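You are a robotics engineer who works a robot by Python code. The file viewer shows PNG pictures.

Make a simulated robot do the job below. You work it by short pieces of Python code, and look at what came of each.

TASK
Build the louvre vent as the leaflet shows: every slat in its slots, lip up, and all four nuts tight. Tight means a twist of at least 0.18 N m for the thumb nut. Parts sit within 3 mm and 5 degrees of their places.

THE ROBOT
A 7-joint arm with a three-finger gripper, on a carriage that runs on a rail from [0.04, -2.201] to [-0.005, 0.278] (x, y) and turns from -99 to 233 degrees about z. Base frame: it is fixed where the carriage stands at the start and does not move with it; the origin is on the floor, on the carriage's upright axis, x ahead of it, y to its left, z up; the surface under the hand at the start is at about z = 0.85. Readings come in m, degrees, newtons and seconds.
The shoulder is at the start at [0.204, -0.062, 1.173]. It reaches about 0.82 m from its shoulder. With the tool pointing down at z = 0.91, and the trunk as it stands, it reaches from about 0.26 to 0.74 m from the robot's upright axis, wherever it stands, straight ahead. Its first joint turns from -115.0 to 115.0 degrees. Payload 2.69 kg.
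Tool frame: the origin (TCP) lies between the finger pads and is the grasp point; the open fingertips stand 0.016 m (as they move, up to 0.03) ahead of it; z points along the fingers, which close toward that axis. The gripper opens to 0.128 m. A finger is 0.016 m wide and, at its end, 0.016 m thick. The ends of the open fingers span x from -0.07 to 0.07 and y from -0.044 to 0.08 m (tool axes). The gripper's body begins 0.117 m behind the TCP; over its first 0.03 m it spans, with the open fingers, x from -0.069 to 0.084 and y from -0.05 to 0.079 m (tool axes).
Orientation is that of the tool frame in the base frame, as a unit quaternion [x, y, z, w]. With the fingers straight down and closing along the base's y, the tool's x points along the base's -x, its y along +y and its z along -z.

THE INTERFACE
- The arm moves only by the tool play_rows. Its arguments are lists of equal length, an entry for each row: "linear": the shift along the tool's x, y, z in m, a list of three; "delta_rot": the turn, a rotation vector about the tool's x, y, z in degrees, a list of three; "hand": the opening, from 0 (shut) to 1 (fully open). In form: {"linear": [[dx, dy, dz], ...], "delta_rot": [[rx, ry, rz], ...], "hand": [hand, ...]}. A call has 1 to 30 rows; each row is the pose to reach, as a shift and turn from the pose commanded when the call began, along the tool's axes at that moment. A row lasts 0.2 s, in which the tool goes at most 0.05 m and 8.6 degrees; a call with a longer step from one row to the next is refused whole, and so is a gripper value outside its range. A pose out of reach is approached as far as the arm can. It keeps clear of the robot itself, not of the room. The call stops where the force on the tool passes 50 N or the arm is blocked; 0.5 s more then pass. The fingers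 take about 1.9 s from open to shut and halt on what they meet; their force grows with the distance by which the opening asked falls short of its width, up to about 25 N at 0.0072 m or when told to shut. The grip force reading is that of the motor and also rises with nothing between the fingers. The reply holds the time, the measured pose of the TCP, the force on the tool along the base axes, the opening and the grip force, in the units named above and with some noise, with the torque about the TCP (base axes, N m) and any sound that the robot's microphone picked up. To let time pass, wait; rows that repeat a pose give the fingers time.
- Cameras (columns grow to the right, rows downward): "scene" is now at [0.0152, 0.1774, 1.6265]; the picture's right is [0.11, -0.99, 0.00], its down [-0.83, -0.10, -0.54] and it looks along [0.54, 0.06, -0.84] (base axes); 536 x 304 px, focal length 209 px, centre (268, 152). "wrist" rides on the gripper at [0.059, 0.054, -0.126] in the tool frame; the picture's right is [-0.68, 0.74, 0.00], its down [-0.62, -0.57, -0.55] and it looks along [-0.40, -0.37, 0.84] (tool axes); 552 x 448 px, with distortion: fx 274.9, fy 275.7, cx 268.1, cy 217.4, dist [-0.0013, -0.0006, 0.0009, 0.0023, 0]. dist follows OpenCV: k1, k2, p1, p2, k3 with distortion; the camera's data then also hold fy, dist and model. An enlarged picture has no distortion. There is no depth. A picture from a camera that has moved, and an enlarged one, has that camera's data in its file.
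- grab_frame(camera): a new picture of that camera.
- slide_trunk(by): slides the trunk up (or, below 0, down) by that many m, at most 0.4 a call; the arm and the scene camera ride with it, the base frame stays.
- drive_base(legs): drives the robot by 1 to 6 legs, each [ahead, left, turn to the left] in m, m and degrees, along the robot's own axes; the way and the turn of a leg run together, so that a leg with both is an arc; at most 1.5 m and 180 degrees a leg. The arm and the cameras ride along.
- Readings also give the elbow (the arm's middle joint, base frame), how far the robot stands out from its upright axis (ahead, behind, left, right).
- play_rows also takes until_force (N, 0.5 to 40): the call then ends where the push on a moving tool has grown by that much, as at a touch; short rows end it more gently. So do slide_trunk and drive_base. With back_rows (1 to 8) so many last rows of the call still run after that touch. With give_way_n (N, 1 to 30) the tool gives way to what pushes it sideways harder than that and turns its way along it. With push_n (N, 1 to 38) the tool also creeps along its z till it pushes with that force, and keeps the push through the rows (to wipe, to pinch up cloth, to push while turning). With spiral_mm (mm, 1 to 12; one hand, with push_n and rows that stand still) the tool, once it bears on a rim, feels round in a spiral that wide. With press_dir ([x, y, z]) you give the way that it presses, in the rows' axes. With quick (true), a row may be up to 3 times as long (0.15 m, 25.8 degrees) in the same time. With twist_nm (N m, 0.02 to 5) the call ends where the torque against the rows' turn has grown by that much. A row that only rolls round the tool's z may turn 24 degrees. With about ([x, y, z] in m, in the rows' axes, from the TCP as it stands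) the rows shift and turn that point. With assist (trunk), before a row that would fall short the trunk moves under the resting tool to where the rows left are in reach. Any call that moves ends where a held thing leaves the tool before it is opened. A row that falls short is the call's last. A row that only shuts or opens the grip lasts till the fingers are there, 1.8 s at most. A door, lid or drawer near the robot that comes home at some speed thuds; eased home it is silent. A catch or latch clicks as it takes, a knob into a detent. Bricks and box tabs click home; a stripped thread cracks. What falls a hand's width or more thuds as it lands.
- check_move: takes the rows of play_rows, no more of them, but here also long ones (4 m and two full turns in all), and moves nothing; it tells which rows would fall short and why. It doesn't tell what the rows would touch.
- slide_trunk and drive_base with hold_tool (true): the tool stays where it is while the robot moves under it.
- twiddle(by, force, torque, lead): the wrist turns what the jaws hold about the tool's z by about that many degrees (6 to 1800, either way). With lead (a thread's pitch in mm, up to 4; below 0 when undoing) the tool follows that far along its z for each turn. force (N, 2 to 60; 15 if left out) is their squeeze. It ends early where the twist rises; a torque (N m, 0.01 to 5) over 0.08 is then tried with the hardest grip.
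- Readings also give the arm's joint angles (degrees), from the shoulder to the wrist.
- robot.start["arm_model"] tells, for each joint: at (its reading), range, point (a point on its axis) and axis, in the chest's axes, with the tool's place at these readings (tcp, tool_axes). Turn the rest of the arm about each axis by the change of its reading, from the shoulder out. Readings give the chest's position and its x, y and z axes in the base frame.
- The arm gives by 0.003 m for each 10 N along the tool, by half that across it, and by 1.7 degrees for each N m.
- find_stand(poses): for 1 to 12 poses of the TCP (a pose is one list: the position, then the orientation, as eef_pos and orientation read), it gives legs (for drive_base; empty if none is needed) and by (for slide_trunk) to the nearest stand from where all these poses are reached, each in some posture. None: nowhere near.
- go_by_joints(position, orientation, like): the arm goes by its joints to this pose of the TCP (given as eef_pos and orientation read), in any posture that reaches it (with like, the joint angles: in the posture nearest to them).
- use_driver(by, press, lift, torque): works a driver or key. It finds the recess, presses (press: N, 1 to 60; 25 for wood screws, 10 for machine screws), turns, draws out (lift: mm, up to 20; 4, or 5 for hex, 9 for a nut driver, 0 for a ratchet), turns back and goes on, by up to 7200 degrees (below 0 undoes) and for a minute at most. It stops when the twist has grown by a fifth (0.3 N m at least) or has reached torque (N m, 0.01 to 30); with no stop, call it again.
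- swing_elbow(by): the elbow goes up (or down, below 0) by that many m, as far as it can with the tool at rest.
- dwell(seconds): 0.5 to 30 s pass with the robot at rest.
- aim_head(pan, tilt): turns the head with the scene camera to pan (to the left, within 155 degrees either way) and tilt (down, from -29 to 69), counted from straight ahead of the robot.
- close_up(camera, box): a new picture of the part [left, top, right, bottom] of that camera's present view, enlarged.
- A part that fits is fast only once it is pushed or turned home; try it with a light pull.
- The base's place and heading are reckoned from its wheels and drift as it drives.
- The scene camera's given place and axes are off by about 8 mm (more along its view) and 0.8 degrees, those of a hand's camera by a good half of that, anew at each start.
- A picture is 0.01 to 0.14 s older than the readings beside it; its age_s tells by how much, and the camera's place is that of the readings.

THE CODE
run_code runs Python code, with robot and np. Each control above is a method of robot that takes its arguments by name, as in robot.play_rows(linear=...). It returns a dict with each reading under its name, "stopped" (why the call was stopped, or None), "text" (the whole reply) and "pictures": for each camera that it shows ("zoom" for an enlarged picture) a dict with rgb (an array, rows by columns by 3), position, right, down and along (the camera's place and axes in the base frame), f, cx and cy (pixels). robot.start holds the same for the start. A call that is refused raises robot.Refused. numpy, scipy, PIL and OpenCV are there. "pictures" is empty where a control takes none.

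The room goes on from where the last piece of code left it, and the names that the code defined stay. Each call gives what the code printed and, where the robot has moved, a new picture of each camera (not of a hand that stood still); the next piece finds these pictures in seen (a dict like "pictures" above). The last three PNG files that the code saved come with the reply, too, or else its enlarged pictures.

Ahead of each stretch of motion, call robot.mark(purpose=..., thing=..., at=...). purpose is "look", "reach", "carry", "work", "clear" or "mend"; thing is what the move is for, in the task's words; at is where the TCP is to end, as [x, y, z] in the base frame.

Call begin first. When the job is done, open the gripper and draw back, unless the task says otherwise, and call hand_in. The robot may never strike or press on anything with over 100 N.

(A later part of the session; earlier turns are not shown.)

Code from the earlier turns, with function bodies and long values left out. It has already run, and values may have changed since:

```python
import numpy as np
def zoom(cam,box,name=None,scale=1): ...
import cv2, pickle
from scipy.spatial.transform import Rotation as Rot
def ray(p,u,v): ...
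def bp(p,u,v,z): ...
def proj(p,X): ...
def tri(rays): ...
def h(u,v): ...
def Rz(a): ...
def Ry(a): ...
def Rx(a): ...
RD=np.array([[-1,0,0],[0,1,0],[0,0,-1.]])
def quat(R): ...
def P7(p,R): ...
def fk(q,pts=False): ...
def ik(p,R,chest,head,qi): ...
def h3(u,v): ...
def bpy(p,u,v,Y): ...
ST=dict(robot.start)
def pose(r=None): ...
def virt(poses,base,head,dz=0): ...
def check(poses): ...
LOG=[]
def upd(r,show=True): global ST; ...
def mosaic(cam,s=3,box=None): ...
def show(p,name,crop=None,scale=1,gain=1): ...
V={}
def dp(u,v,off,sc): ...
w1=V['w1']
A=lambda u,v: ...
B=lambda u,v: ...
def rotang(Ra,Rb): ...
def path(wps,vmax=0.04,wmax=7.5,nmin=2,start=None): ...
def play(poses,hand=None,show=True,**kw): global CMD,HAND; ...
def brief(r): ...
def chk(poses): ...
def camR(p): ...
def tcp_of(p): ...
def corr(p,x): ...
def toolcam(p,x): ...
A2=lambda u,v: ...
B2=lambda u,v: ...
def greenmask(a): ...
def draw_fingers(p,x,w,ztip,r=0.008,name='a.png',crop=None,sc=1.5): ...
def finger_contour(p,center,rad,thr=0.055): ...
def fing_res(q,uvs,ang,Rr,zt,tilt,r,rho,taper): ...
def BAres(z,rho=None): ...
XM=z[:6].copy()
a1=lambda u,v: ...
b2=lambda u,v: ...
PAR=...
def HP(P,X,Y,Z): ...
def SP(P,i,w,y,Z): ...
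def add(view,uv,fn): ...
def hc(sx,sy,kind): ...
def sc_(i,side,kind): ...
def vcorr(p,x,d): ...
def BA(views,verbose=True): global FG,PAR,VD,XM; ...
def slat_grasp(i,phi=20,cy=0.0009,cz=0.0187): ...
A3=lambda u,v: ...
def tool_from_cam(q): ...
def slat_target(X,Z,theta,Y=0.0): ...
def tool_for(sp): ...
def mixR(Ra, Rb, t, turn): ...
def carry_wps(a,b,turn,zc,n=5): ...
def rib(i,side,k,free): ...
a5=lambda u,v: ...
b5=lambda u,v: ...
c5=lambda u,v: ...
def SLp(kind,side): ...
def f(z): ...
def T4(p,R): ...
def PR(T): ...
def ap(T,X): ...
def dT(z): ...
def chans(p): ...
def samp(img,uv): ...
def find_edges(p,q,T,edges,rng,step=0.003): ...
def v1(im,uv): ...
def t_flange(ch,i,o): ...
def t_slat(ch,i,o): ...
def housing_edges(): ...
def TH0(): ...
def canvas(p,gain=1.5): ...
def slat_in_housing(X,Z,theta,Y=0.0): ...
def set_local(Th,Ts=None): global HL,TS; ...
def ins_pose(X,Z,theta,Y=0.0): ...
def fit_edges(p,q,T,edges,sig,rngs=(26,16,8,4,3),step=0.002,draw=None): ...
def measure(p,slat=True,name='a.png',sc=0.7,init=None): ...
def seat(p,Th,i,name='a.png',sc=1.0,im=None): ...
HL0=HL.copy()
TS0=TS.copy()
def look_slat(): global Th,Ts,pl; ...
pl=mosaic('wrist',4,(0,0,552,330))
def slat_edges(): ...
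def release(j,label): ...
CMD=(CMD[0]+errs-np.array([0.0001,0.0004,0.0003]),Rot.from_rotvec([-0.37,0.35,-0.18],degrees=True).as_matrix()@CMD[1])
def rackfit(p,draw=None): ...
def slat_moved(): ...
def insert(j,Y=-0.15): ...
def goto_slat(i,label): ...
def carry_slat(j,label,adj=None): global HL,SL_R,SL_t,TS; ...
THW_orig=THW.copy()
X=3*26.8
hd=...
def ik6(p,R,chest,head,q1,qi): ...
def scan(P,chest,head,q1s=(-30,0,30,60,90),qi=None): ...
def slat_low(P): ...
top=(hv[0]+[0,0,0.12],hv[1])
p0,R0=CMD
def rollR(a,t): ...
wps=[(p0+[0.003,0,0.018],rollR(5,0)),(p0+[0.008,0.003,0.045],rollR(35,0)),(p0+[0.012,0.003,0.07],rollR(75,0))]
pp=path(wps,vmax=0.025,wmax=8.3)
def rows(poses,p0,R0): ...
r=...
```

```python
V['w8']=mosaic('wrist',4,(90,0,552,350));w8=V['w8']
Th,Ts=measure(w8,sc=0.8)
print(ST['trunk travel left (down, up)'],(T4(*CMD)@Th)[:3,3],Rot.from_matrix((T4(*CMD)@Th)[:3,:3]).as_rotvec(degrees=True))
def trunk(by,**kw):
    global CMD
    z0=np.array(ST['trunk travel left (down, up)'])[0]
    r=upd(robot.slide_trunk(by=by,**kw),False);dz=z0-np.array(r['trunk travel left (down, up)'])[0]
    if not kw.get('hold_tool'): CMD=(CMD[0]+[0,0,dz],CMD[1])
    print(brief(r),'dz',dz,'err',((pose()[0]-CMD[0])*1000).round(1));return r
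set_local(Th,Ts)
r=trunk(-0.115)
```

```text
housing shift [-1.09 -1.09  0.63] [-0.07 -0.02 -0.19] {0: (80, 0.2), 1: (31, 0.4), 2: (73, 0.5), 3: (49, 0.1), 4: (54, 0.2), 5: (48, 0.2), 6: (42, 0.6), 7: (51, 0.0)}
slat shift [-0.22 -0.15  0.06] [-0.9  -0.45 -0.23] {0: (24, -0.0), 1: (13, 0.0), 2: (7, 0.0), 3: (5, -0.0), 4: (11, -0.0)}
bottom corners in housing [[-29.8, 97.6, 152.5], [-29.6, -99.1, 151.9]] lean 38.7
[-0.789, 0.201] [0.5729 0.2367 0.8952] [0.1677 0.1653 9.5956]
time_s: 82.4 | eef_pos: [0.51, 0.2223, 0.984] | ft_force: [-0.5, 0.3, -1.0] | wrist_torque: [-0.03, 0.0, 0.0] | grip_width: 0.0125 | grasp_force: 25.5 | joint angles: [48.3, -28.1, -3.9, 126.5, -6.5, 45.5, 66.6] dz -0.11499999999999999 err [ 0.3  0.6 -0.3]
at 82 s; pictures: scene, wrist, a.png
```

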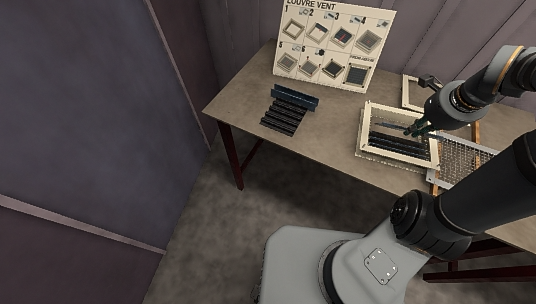

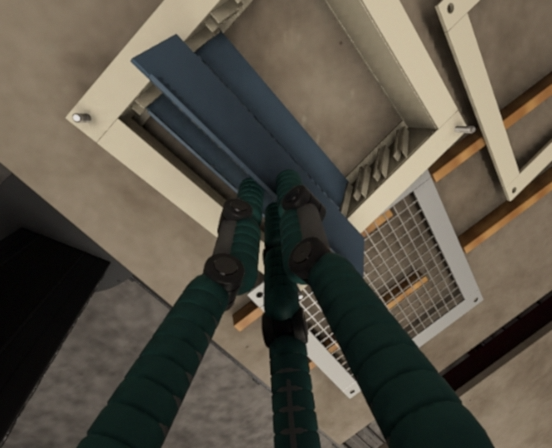

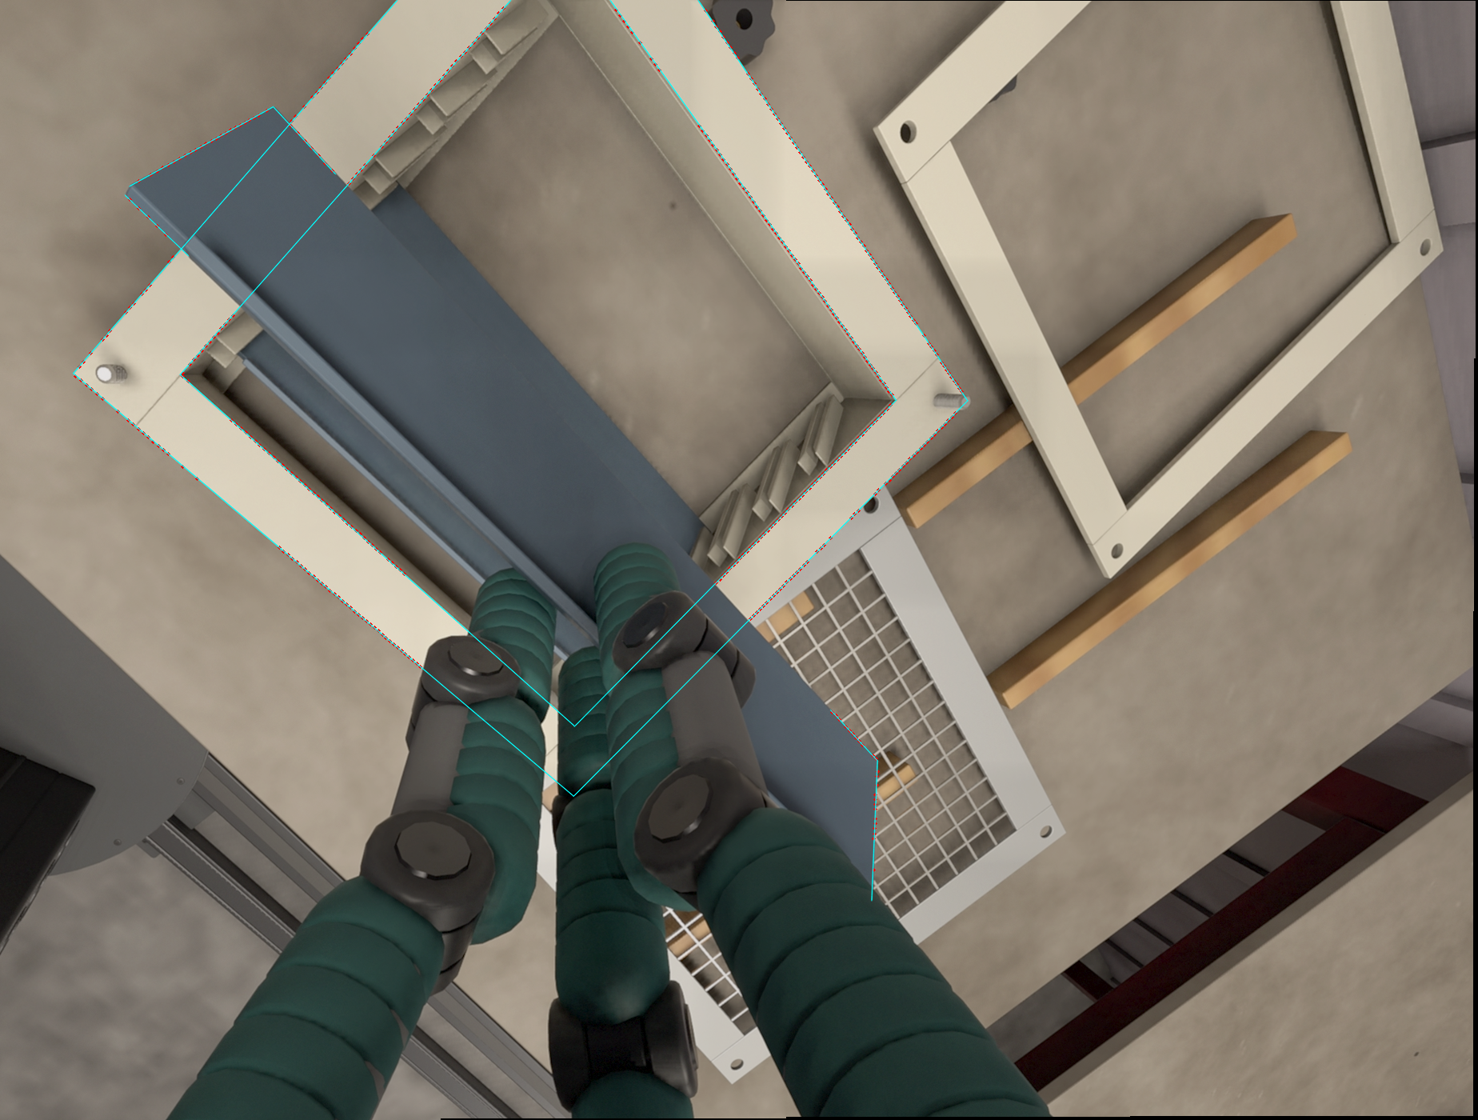

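```python
SL_t,SL_R=Ts[:3,3].copy(),Ts[:3,:3].copy()
look_slat();V['w9']=pl
set_local(Th,Ts)
e=ins_pose(X-85.5,3.2,39);print(chk([e,ins_pose(X-69.6,-16.8,39)]))
robot.mark(purpose='carry',thing='fourth slat',at=ins_pose(X-69.6,-16.8,39)[0].tolist())
r=play(path([e],vmax=0.008))
look_slat();
```

```text
housing shift [-0.53  1.25  0.05] [ 0.01 -0.01 -0.16] {0: (57, 0.5), 1: (30, 0.4), 2: (42, 0.8), 3: (32, 0.3), 4: (61, 0.1), 5: (66, 0.5), 6: (37, 0.5), 7: (23, 0.4)}
slat shift [-0.19  0.18 -0.16] [0.25 0.04 0.11] {0: (25, 0.0), 1: (20, -0.0), 2: (5, -0.1), 3: (7, 0.1), 4: (9, -0.1)}
bottom corners in housing [[-29.3, 97.5, 38.5], [-29.4, -99.1, 37.5]] lean 38.6
every row is in reach
time_s: 84.3 | eef_pos: [0.5319, 0.2262, 0.9495] | ft_force: [0.3, 0.3, -0.2] | wrist_torque: [0.02, 0.01, 0.01] | grip_width: 0.0125 | grasp_force: 24.7 | joint angles: [47.4, -27.3, 3.6, 127.6, -1.9, 35.2, 67.5] | joints allow a turn about the tool's z of: [140.0, -250.0] err mm [-0.9 -0.6  0.4] deg [ 0.17 -0.03  0.01]
housing shift [ 0.   -0.28 -0.16] [ 0.02 -0.01 -0.02] {0: (63, 0.5), 1: (37, 0.7), 2: (57, 1.1), 3: (22, 0.5), 4: (62, 0.2), 5: (60, 0.5), 6: (40, 0.5), 7: (16, 0.4)}
slat shift [-0.23  0.28  0.78] [0.74 0.22 0.14] {0: (20, 0.0), 1: (13, -0.0), 2: (5, -0.2), 4: (9, -0.1)}
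bottom corners in housing [[-5.3, 97.9, 3.3], [-5.1, -98.8, 1.4]] lean 38.4
at 84 s; pictures: scene, wrist, a.png
```

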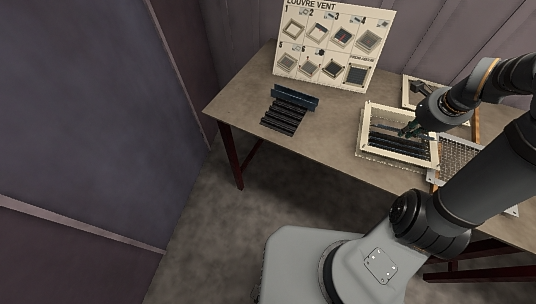

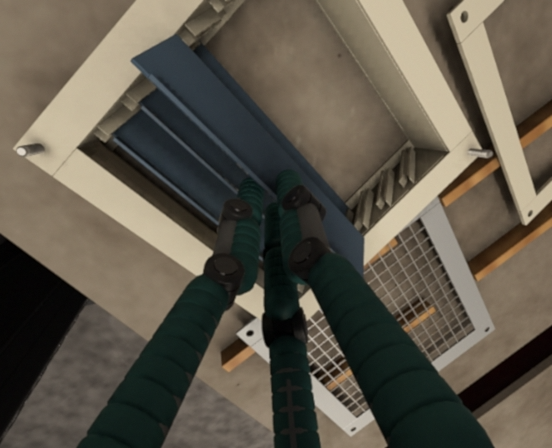

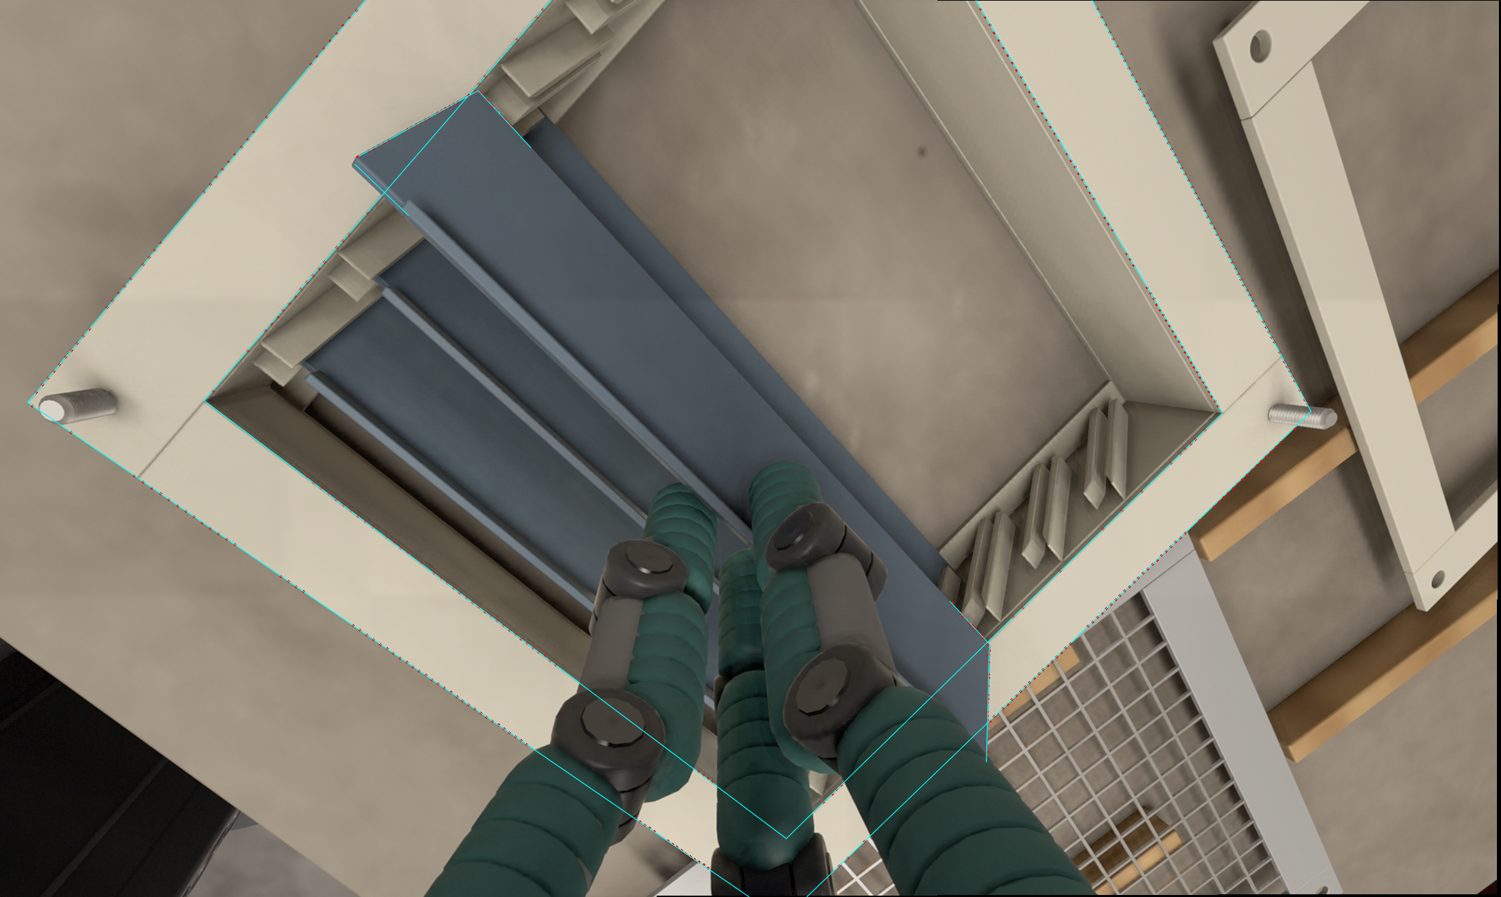

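```python
Ts=TS.copy();print((ap(np.linalg.inv(Th)@Ts,[(SLp('bn',k)+SLp('bf',k))/2 for k in(1,-1)])*1000).round(1))
r=insert(3,0.0)
```

```text
[[ -5.6  97.8   4. ]
 [ -5.6 -98.9   2.5]]
time_s: 85.8 | eef_pos: [0.5389, 0.2304, 0.9419] | ft_force: [-1.0, -1.7, -0.6] | wrist_torque: [0.01, 0.02, -0.01] | grip_width: 0.0125 | grasp_force: 25.2 | joint angles: [46.3, -26.6, 5.1, 127.8, -2.2, 32.9, 69.2] | joints allow a turn about the tool's z of: [140.0, -250.0] err mm [ 0.7  1.8 -0.1] deg [ 0.16  0.08 -0.07]
roll in hand 0.1 {0: (33, 0.1), 1: (7, -0.4)}
time_s: 87.4 | eef_pos: [0.5481, 0.2306, 0.9295] | ft_force: [-0.1, -0.5, -0.3] | wrist_torque: [0.02, 0.0, -0.02] | grip_width: 0.0125 | grasp_force: 25.2 | joint angles: [46.0, -26.4, 8.4, 127.3, -0.6, 29.7, 69.2] | joints allow a turn about the tool's z of: [140.0, -250.0] err mm [-0.7  0.2  0.5] deg [ 0.16  0.08 -0.07]
at 87 s; pictures: scene, wrist, a.png
```

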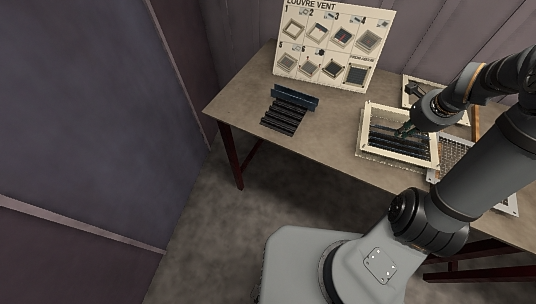

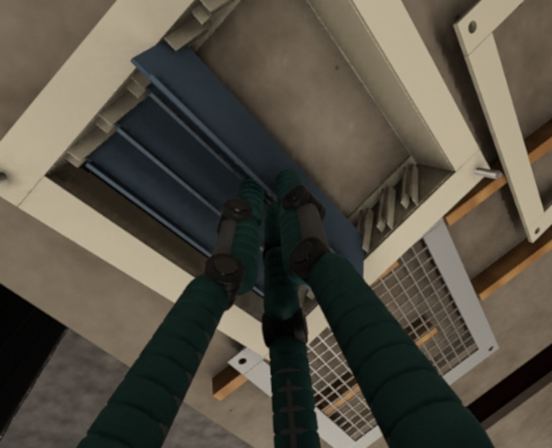

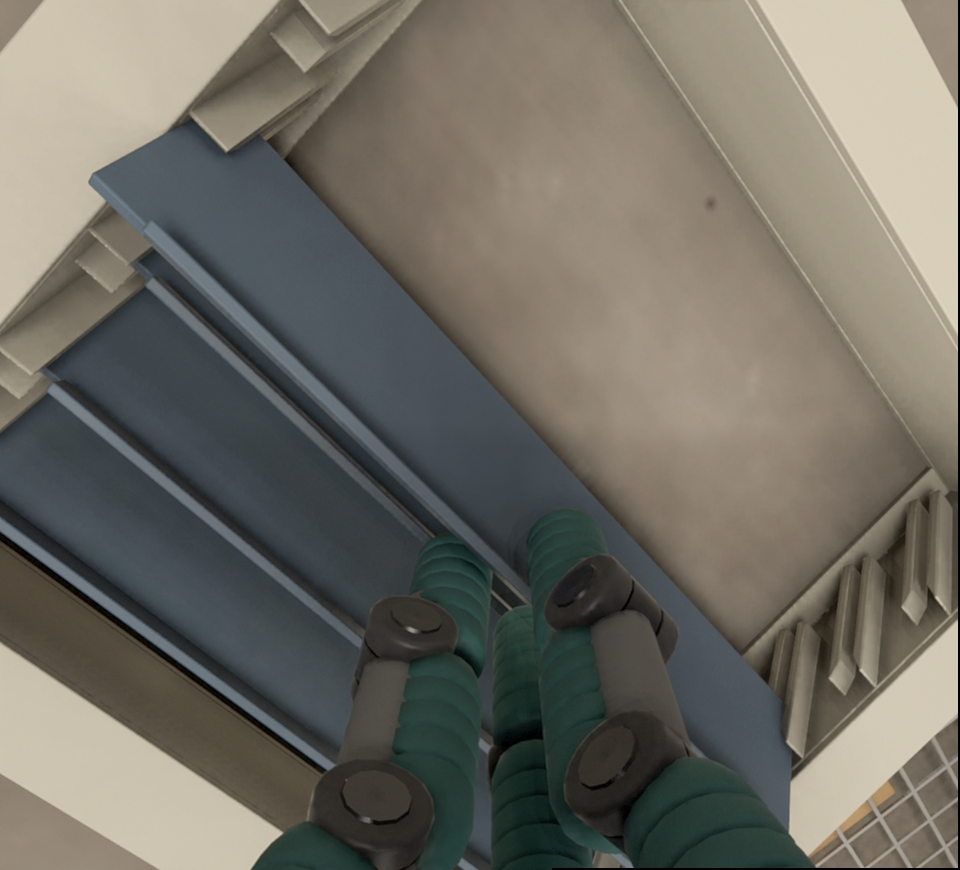

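```python
Th2=release(3,'fourth slat')
HN=T4(*CMD)@Th2;print(HN[:3,3],Rot.from_matrix(HN[:3,:3]).as_rotvec(degrees=True))
for yawH in (-9.6,0):
  for j in (4,5):
    Ht=T4(HL0[:3,3],Rz(yawH));P=PR(Ht@slat_in_housing((j*26.8-85.5)/1000,0.003,39)@np.linalg.inv(TS0))
    print(yawH,j);scan(P,(-0.0044,0.245,1.057),hd,(10,30,50,70))
for i in (4,5):
    print('rack',i);scan(slat_grasp(i),(-0.0044,0.245,1.057),hd,(-10,10,30,50),qi=np.array([0,0,40,80,-30,60,-20.]))
```

```text
time_s: 88.3 | eef_pos: [0.5481, 0.2307, 0.9296] | ft_force: [0.4, -0.4, -1.0] | mean force: [-0.06, -0.52, -0.27] | wrist_torque: [0.03, 0.0, 0.04] | grip_width: 0.0253 | grasp_force: 0.1 | joint angles: [46.0, -26.4, 8.4, 127.2, -0.6, 29.7, 69.2] | joints allow a turn about the tool's z of: [140.0, -250.0] err mm [-0.7  0.3  0.6] deg [ 0.16  0.08 -0.07]
housing shift [-1.23 -1.01  0.8 ] [-0.01 -0.02 -0.15] {0: (46, 0.4), 1: (32, 0.6), 2: (42, 0.7), 3: (46, 0.6), 4: (36, 0.4), 5: (36, 1.0), 6: (22, 0.7), 7: (25, 0.5)}
slat 3 depth vs home mm -0.25 roll 0.0 {0: (87, 0.0)}
[0.5733 0.236  0.8946] [-0.2204 -0.0004  9.6065]
-9.6 4
    [ 10.  -3.  -2. 136. -26.  33. 120.] 0.0
    [ 30. -36.   1. 132. -33.  38. 136.] 0.0
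    [ 50. -64.   9. 122. -35.  43. 142.] 0.0
    [ 70. -87.  18. 108. -36.  49. 141.] 0.0
-9.6 5
    [ 10.  -0.   2. 130. -24.  33. 116.] 0.0
    [ 30. -33.   5. 127. -31.  38. 131.] 0.0
    [ 50. -60.  12. 117. -34.  43. 137.] 0.0
    [ 70. -83.  21. 103. -34.  50. 136.] 0.0
0 4
    [ 10.   2.  -3. 137. -15.  30.  99.] 0.0
    [ 30. -32.  -0. 134. -25.  33. 119.] 0.0
    [ 50. -61.   7. 125. -30.  38. 129.] 0.0
    [ 70. -84.  16. 112. -31.  43. 129.] 0.0
0 5
    [ 10.   3.   2. 131. -14.  31.  96.] 0.0
    [ 30. -30.   4. 128. -23.  34. 115.] 0.0
    [ 50. -58.  11. 119. -28.  39. 124.] 0.0
    [ 70. -81.  20. 106. -29.  45. 124.] 0.0
rack 4
    [-10. -15.  32.  93. -34.  50. -43.] 0.0
    [ 10. -42.  37.  84. -36.  57. -40.] 0.0
    [ 30. -66.  46.  64. -39.  70. -44.] 0.0
    [ 50. -87.  70.  16. -48. 101. -63.] 2.9
rack 5
    [-10. -12.  36.  84. -33.  54. -50.] 0.0
    [ 10. -38.  41.  75. -36.  61. -47.] 0.0
    [ 30. -63.  52.  53. -39.  75. -51.] 0.0
    [ 50. -84.  70.  16. -45.  96. -63.] 13.4
at 88 s; pictures: scene, wrist, a.png
```

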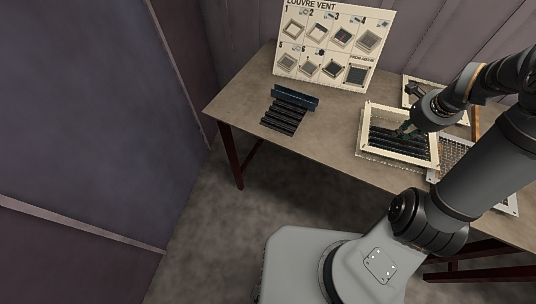

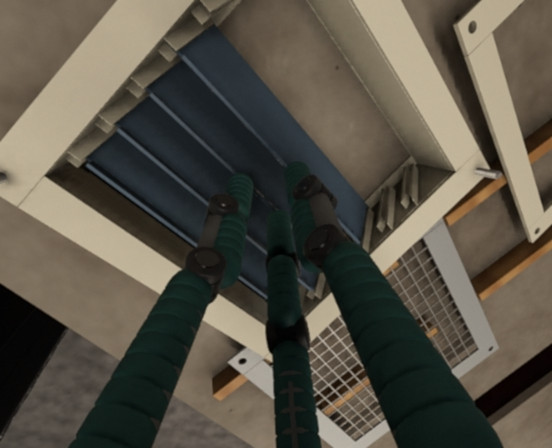

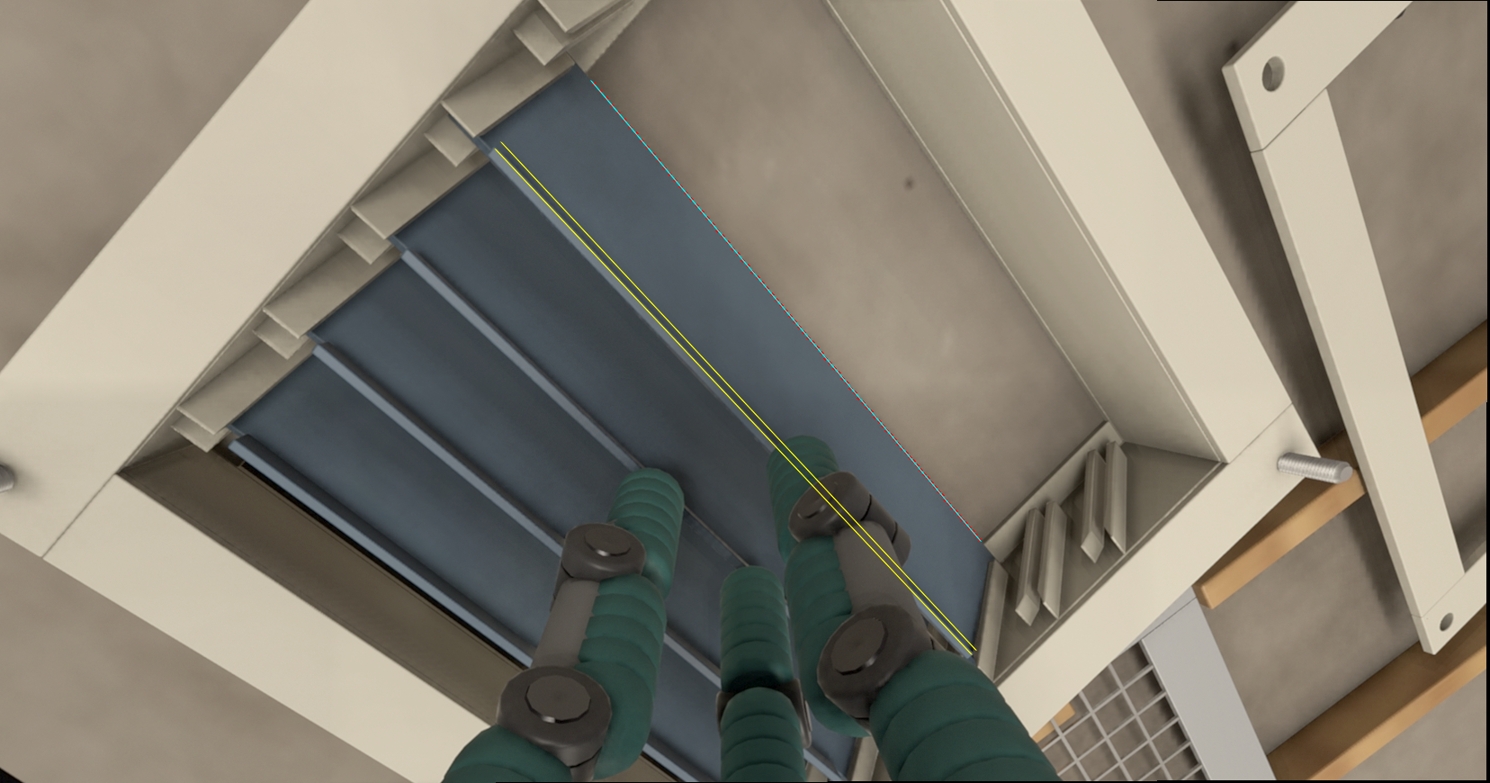

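```python
Rg=Ry(-10)@Rz(-90)@RD
TG=T4(np.array([PAR['ha']-PAR['hw']/2,0,0])-Rg@np.array([0,0.0065,0.015]),Rg)
Hn=T4(HN[:3,3],Rz(9.606));Hback=T4(np.r_[HL0[:2,3],Hn[2,3]],Rz(-9.6))
g=PR(Hn@TG);gb=PR(Hback@TG)
wps=[(CMD[0]+[0.0,0,0.022],CMD[1]),(g[0]-g[1][:,2]*0.038-[0.03,0.005,0],g[1]),(g[0]-g[1][:,2]*0.025,g[1]),g]
print(g[0],gb[0],chk(wps+[gb]))
robot.mark(purpose='mend',thing='housing',at=g[0].tolist())
pp=path(wps,vmax=0.02);print(len(pp))
r=play(pp,hand=[0.2,0.2]+[0.43]*(len(pp)-2))
```

```text
[0.6694 0.2523 0.9082] [0.6222 0.3238 0.9082] every row is in reach
11
time_s: 90.8 | eef_pos: [0.6698, 0.2528, 0.9093] | ft_force: [0.6, -0.8, 0.0] | wrist_torque: [0.0, 0.01, 0.03] | grip_width: 0.0553 | grasp_force: 0.0 | joint angles: [35.8, -16.1, 36.1, 83.3, -13.8, 59.0, 65.5] | joints allow a turn about the tool's z of: [110.0, -240.0] err mm [0.4 0.5 1.1] deg [ 0.3  -0.23  0.19]
at 91 s; pictures: scene, wrist
```

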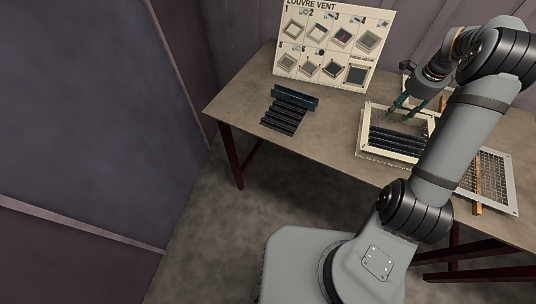

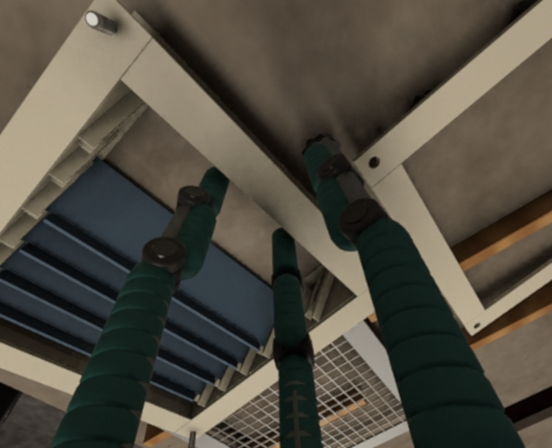

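```python
V['w10']=mosaic('wrist',4,(270,0,552,350));w10=V['w10'];show(w10,'a.png',None,0.9,1.7)
cw=corr(seen['wrist'],XM)
print('nut now',bp(cw,318,148,0.866),'w8',bp(corr(w8,XM),*dp(744,19,(0,0),0.8),0.866),'w1',bp(corr(w1,XM),*A(816,1031),0.866))
```

```text
nut now [0.7133 0.2599 0.866 ] w8 [0.7053 0.3019 0.866 ] w1 [0.7053 0.3017 0.866 ]
at 91 s; pictures: a.png
```

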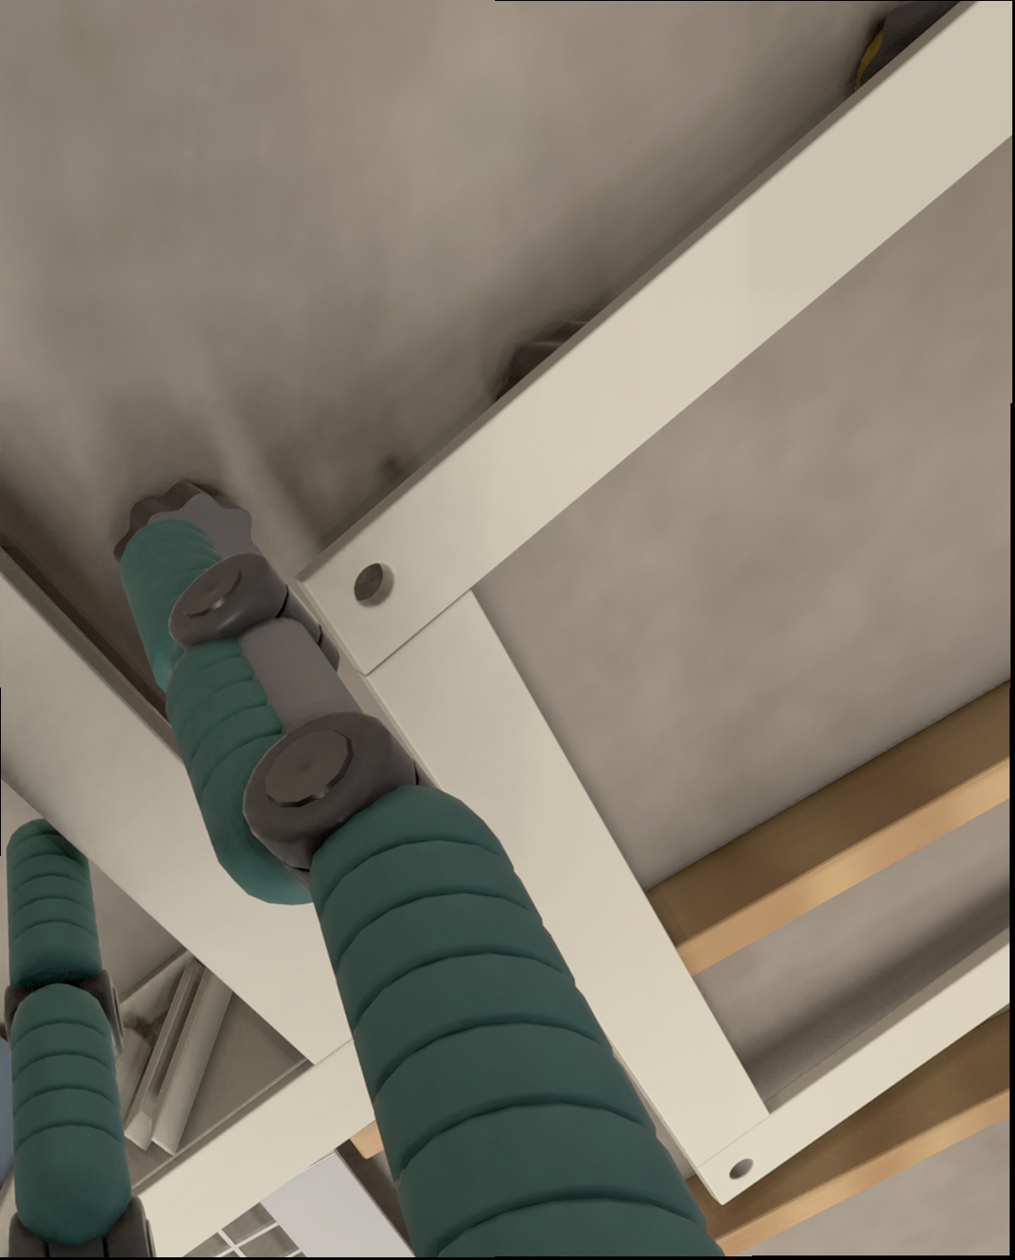

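```python
c10=corr(w10,XM)
print(seen['wrist']['position'],w10['position'],CMD[0])
print('old place in raw px',proj(corr(robot.grab_frame(camera='wrist')['pictures']['wrist'],XM),[0.7053,0.3017,0.866]))
print(bp(c10,*dp(195,530,(0,0),0.9),0.866),'cover hole',bp(c10,*dp(373,583,(0,0),0.9),0.872),bp(corr(w8,XM),*dp(907,132,(0,0),0.8),0.872))
p=mosaic('wrist',3,(150,0,400,230));show(p,'a.png',None,1.4,1.8)
p=mosaic('scene',5,(370,60,470,140));show(p,'b.png',None,2.4,1.3)
```

```text
[0.6895 0.3184 1.0421] [0.6895 0.3184 1.0421] [0.6694 0.2523 0.9082]
old place in raw px [[273.3779  97.636 ]]
[0.717 0.258 0.866] cover hole [0.7393 0.232  0.872 ] [0.7426 0.2343 0.872 ]
at 91 s; pictures: a.png, b.png
```

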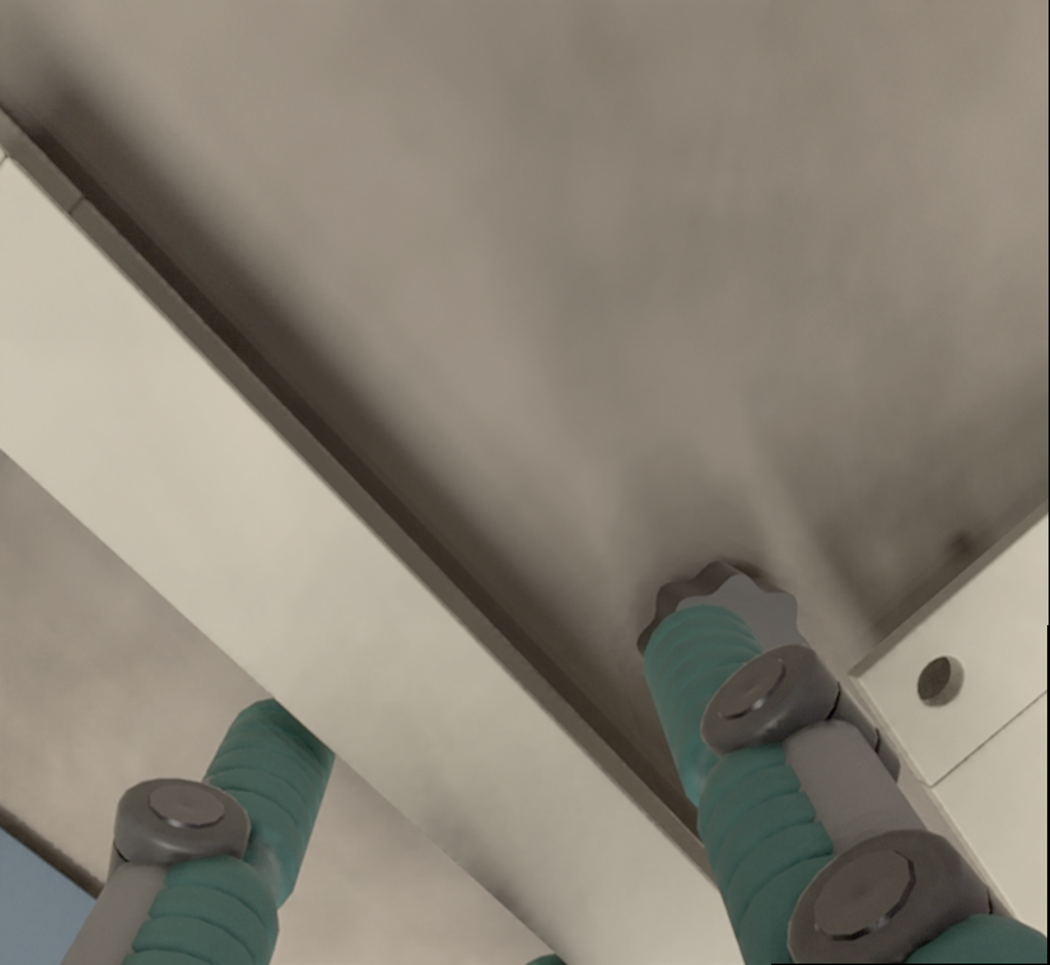

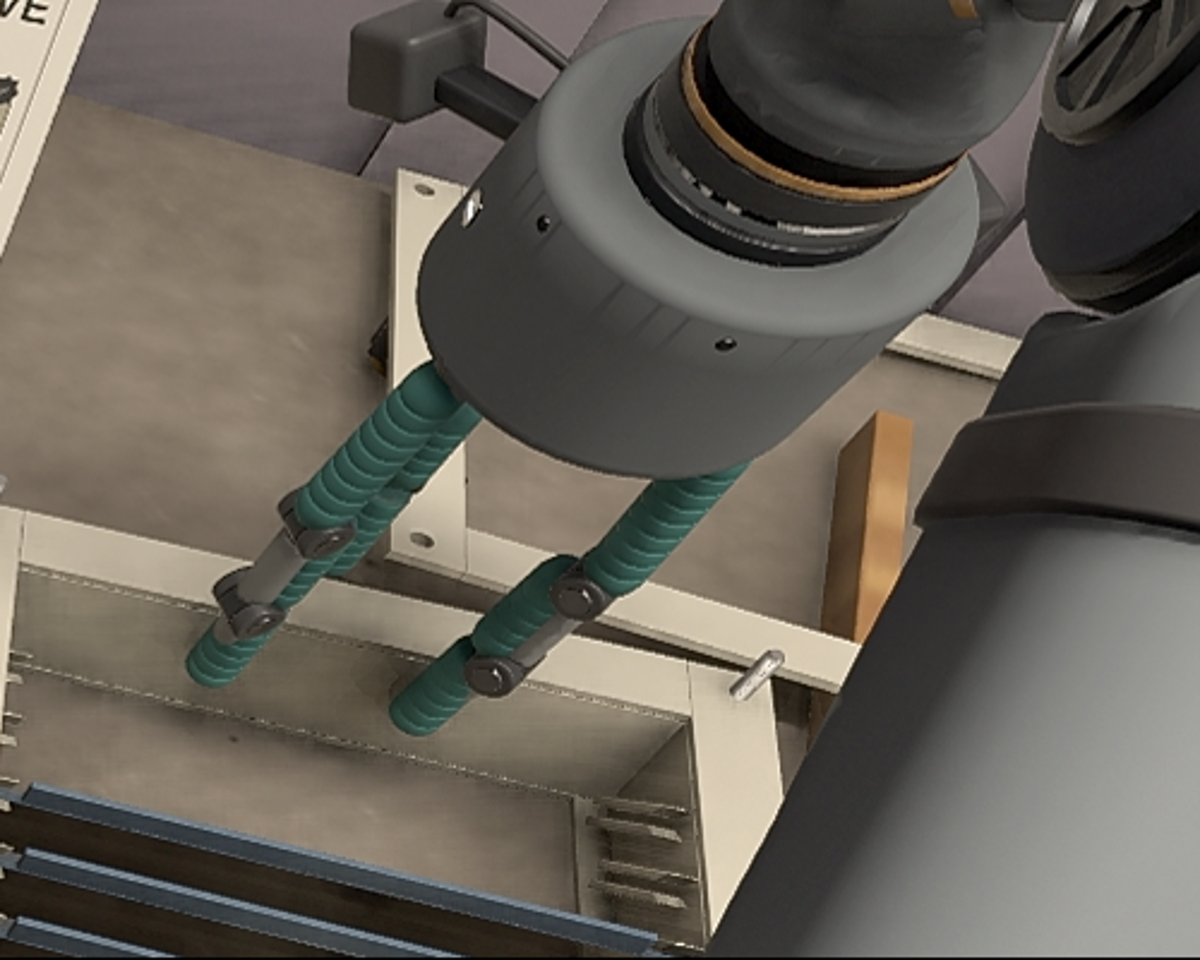

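```python
c8=corr(w8,XM);im=canvas(w8)
for P_,col in [((0.715,0.258,0.866),(255,0,0)),((0.7053,0.3017,0.866),(0,255,0))]:
    u=proj(c8,P_)[0];print(u);cv2.circle(im,(int(u[0]),int(u[1])),6,col,2)
show(im,'a.png',(600,0,1400,500),1.6)
print(w8['position'],w8['cx'],w8['cy'],w1['position'])
print(bp(corr(V['w1'],XM),*dp(816,1031,(300,250),1.3),0.866),bp(c8,930,24,0.866))
for l in LOG[-4:]: print(l['text'])
```

```text
[1021.6235  149.5021]
[930.5616  24.6129]
[0.5102 0.2819 1.237 ] 712.4000000000001 869.6 [0.3862 0.5057 1.2739]
[0.7053 0.3017 0.866 ] [0.7052 0.3019 0.866 ]
time_s: 85.8
eef_pos: [0.5389, 0.2304, 0.9419]
orientation: [0.636, 0.754, 0.13, 0.103]
ft_force: [-1.0, -1.7, -0.6]
wrist_torque: [0.01, 0.02, -0.01]
grip_width: 0.0125
grasp_force: 25.2
joint angles: [46.3, -26.6, 5.1, 127.8, -2.2, 32.9, 69.2]
elbow: [0.253, 0.2052, 1.3411]
joints allow a turn about the tool's z of: [140.0, -250.0]
trunk travel left (down, up): [-0.674, 0.316]
robot x, y, heading: [-0.0061, 0.251, 21.7]
stands out: [0.537, 1.06, 0.272, 2.525]
chest position: [-0.0039, 0.2434, 1.056]
chest axes: [[0.9278, 0.373, 0.0], [-0.373, 0.9278, 0.0001], [0.0, -0.0001, 1.0]]
head pan, tilt: [6.5, 57.0]
time_s: 87.4
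eef_pos: [0.5481, 0.2306, 0.9295]
orientation: [0.636, 0.754, 0.13, 0.103]
ft_force: [-0.1, -0.5, -0.3]
wrist_torque: [0.02, 0.0, -0.02]
grip_width: 0.0125
grasp_force: 25.2
joint angles: [46.0, -26.4, 8.4, 127.3, -0.6, 29.7, 69.2]
elbow: [0.2697, 0.2042, 1.3377]
joints allow a turn about the tool's z of: [140.0, -250.0]
trunk travel left (down, up): [-0.674, 0.316]
robot x, y, heading: [-0.0061, 0.251, 21.7]
stands out: [0.547, 1.06, 0.272, 2.525]
chest position: [-0.0037, 0.2435, 1.056]
chest axes: [[0.9278, 0.373, -0.0002], [-0.373, 0.9278, 0.0001], [0.0002, 0.0, 1.0]]
head pan, tilt: [6.5, 57.0]
time_s: 88.3
eef_pos: [0.5481, 0.2307, 0.9296]
orientation: [0.636, 0.754, 0.13, 0.103]
ft_force: [0.4, -0.4, -1.0]
mean force: [-0.06, -0.52, -0.27]
wrist_torque: [0.03, 0.0, 0.04]
grip_width: 0.0253
grasp_force: 0.1
joint angles: [46.0, -26.4, 8.4, 127.2, -0.6, 29.7, 69.2]
elbow: [0.2697, 0.2042, 1.3377]
joints allow a turn about the tool's z of: [140.0, -250.0]
trunk travel left (down, up): [-0.674, 0.316]
robot x, y, heading: [-0.0061, 0.251, 21.7]
stands out: [0.548, 1.06, 0.272, 2.525]
chest position: [-0.0039, 0.2435, 1.056]
chest axes: [[0.9278, 0.3731, 0.0], [-0.3731, 0.9278, 0.0], [0.0, 0.0, 1.0]]
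head pan, tilt: [6.5, 57.0]
time_s: 90.8
eef_pos: [0.6698, 0.2528, 0.9093]
orientation: [0.642, 0.762, 0.07, 0.056]
ft_force: [0.6, -0.8, 0.0]
wrist_torque: [0.0, 0.01, 0.03]
grip_width: 0.0553
grasp_force: 0.0
joint angles: [35.8, -16.1, 36.1, 83.3, -13.8, 59.0, 65.5]
elbow: [0.3991, 0.2364, 1.265]
joints allow a turn about the tool's z of: [110.0, -240.0]
trunk travel left (down, up): [-0.674, 0.316]
robot x, y, heading: [-0.0061, 0.251, 21.7]
stands out: [0.693, 1.06, 0.272, 2.525]
chest position: [-0.004, 0.2435, 1.056]
chest axes: [[0.9278, 0.373, 0.0], [-0.373, 0.9278, 0.0], [0.0, 0.0, 1.0]]
head pan, tilt: [6.5, 57.0]
at 91 s; pictures: a.png
```

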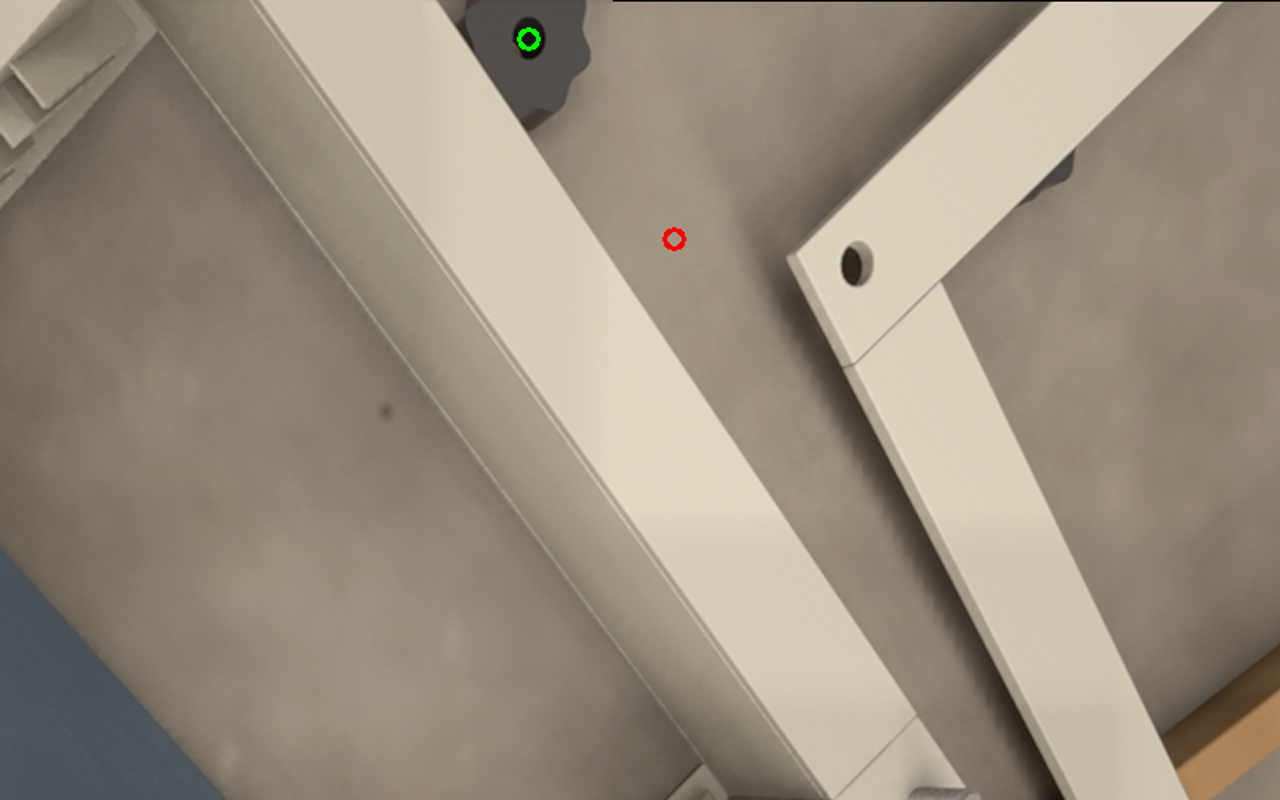

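```python
r=play([CMD],hand=0.22)
if 0.030<r['grip_width']<0.042:
    robot.mark(purpose='mend',thing='housing',at=gb[0].tolist())
    wps=[]
    for t in (0.33,0.66,1):
        Ht=T4(Hn[:3,3]*(1-t)+Hback[:3,3]*t,Rz(9.606-19.2*t));wps.append(PR(Ht@TG))
    r=play(path(wps,vmax=0.012,wmax=3))
```

```text
time_s: 92.1 | eef_pos: [0.6673, 0.2541, 0.9091] | ft_force: [-2.4, -1.2, 0.3] | mean force: [-1.93, -1.25, 0.27] | wrist_torque: [0.04, 0.32, -0.07] | grip_width: 0.0399 | grasp_force: 24.5 | joint angles: [35.7, -16.0, 36.2, 83.0, -14.3, 60.0, 65.5] | joints allow a turn about the tool's z of: [110.0, -240.0] err mm [-2.1  1.8  0.9] deg [0.09 0.56 0.02]
time_s: 94.5 | eef_pos: [0.6232, 0.323, 0.91] | ft_force: [3.8, -5.4, 2.4] | wrist_torque: [0.06, 0.5, 0.77] | grip_width: 0.0399 | grasp_force: 24.9 | joint angles: [26.2, -16.0, 28.5, 97.2, -19.0, 53.1, 99.2] | joints allow a turn about the tool's z of: [80.0, -280.0] err mm [ 1.  -0.8  1.8] deg [-0.38  0.43  1.33]
at 94 s; pictures: scene, wrist
```

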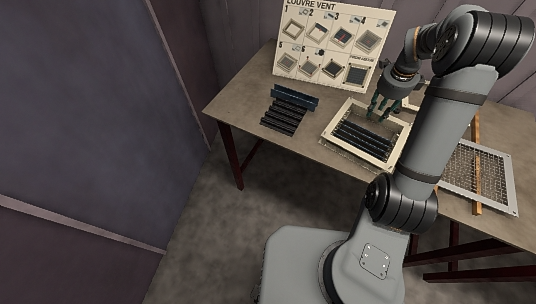

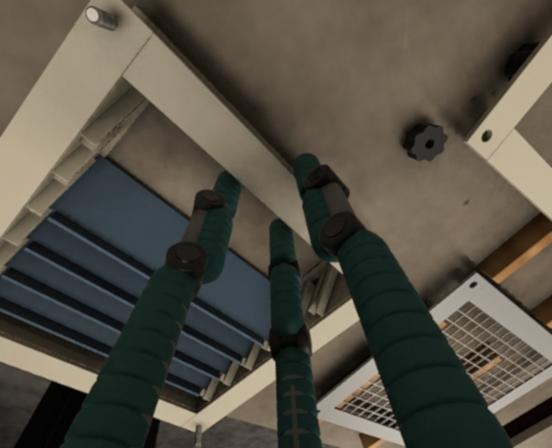

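```python
robot.mark(purpose='clear',thing='housing',at=(CMD[0]+[0,0,0.05]).tolist())
r=play([CMD],hand=0.42)
THW=THW_orig.copy();THW[:3,:3]=Rz(-8.3)
V['w11']=mosaic('wrist',3,(0,0,552,448));w11=V['w11']
Th,_=measure(w11,slat=False,sc=0.9)
HL0=T4(*CMD)@Th;print(HL0[:3,3],Rot.from_matrix(HL0[:3,:3]).as_rotvec(degrees=True))
```

```text
time_s: 95.8 | eef_pos: [0.6233, 0.3229, 0.9102] | ft_force: [-0.2, -0.1, -0.2] | mean force: [0.4, 0.16, 0.29] | wrist_torque: [-0.01, -0.01, 0.0] | grip_width: 0.054 | grasp_force: 0.1 | joint angles: [26.3, -15.9, 28.8, 96.3, -18.8, 54.3, 97.7] | joints allow a turn about the tool's z of: [80.0, -280.0] err mm [ 1.1 -0.9  2. ] deg [0.03 0.98 1.86]
housing shift [ 4.56 -5.6  -0.04] [-0.21 -0.07  0.65] {0: (30, 0.2), 1: (22, 0.3), 2: (49, 0.4), 3: (26, 0.4), 4: (19, 0.4), 5: (67, 0.5), 6: (23, 0.6), 7: (23, 0.6)}
[0.5288 0.3386 0.8917] [ 0.1009 -1.0283 -9.4141]
at 96 s; pictures: scene, wrist, a.png
```

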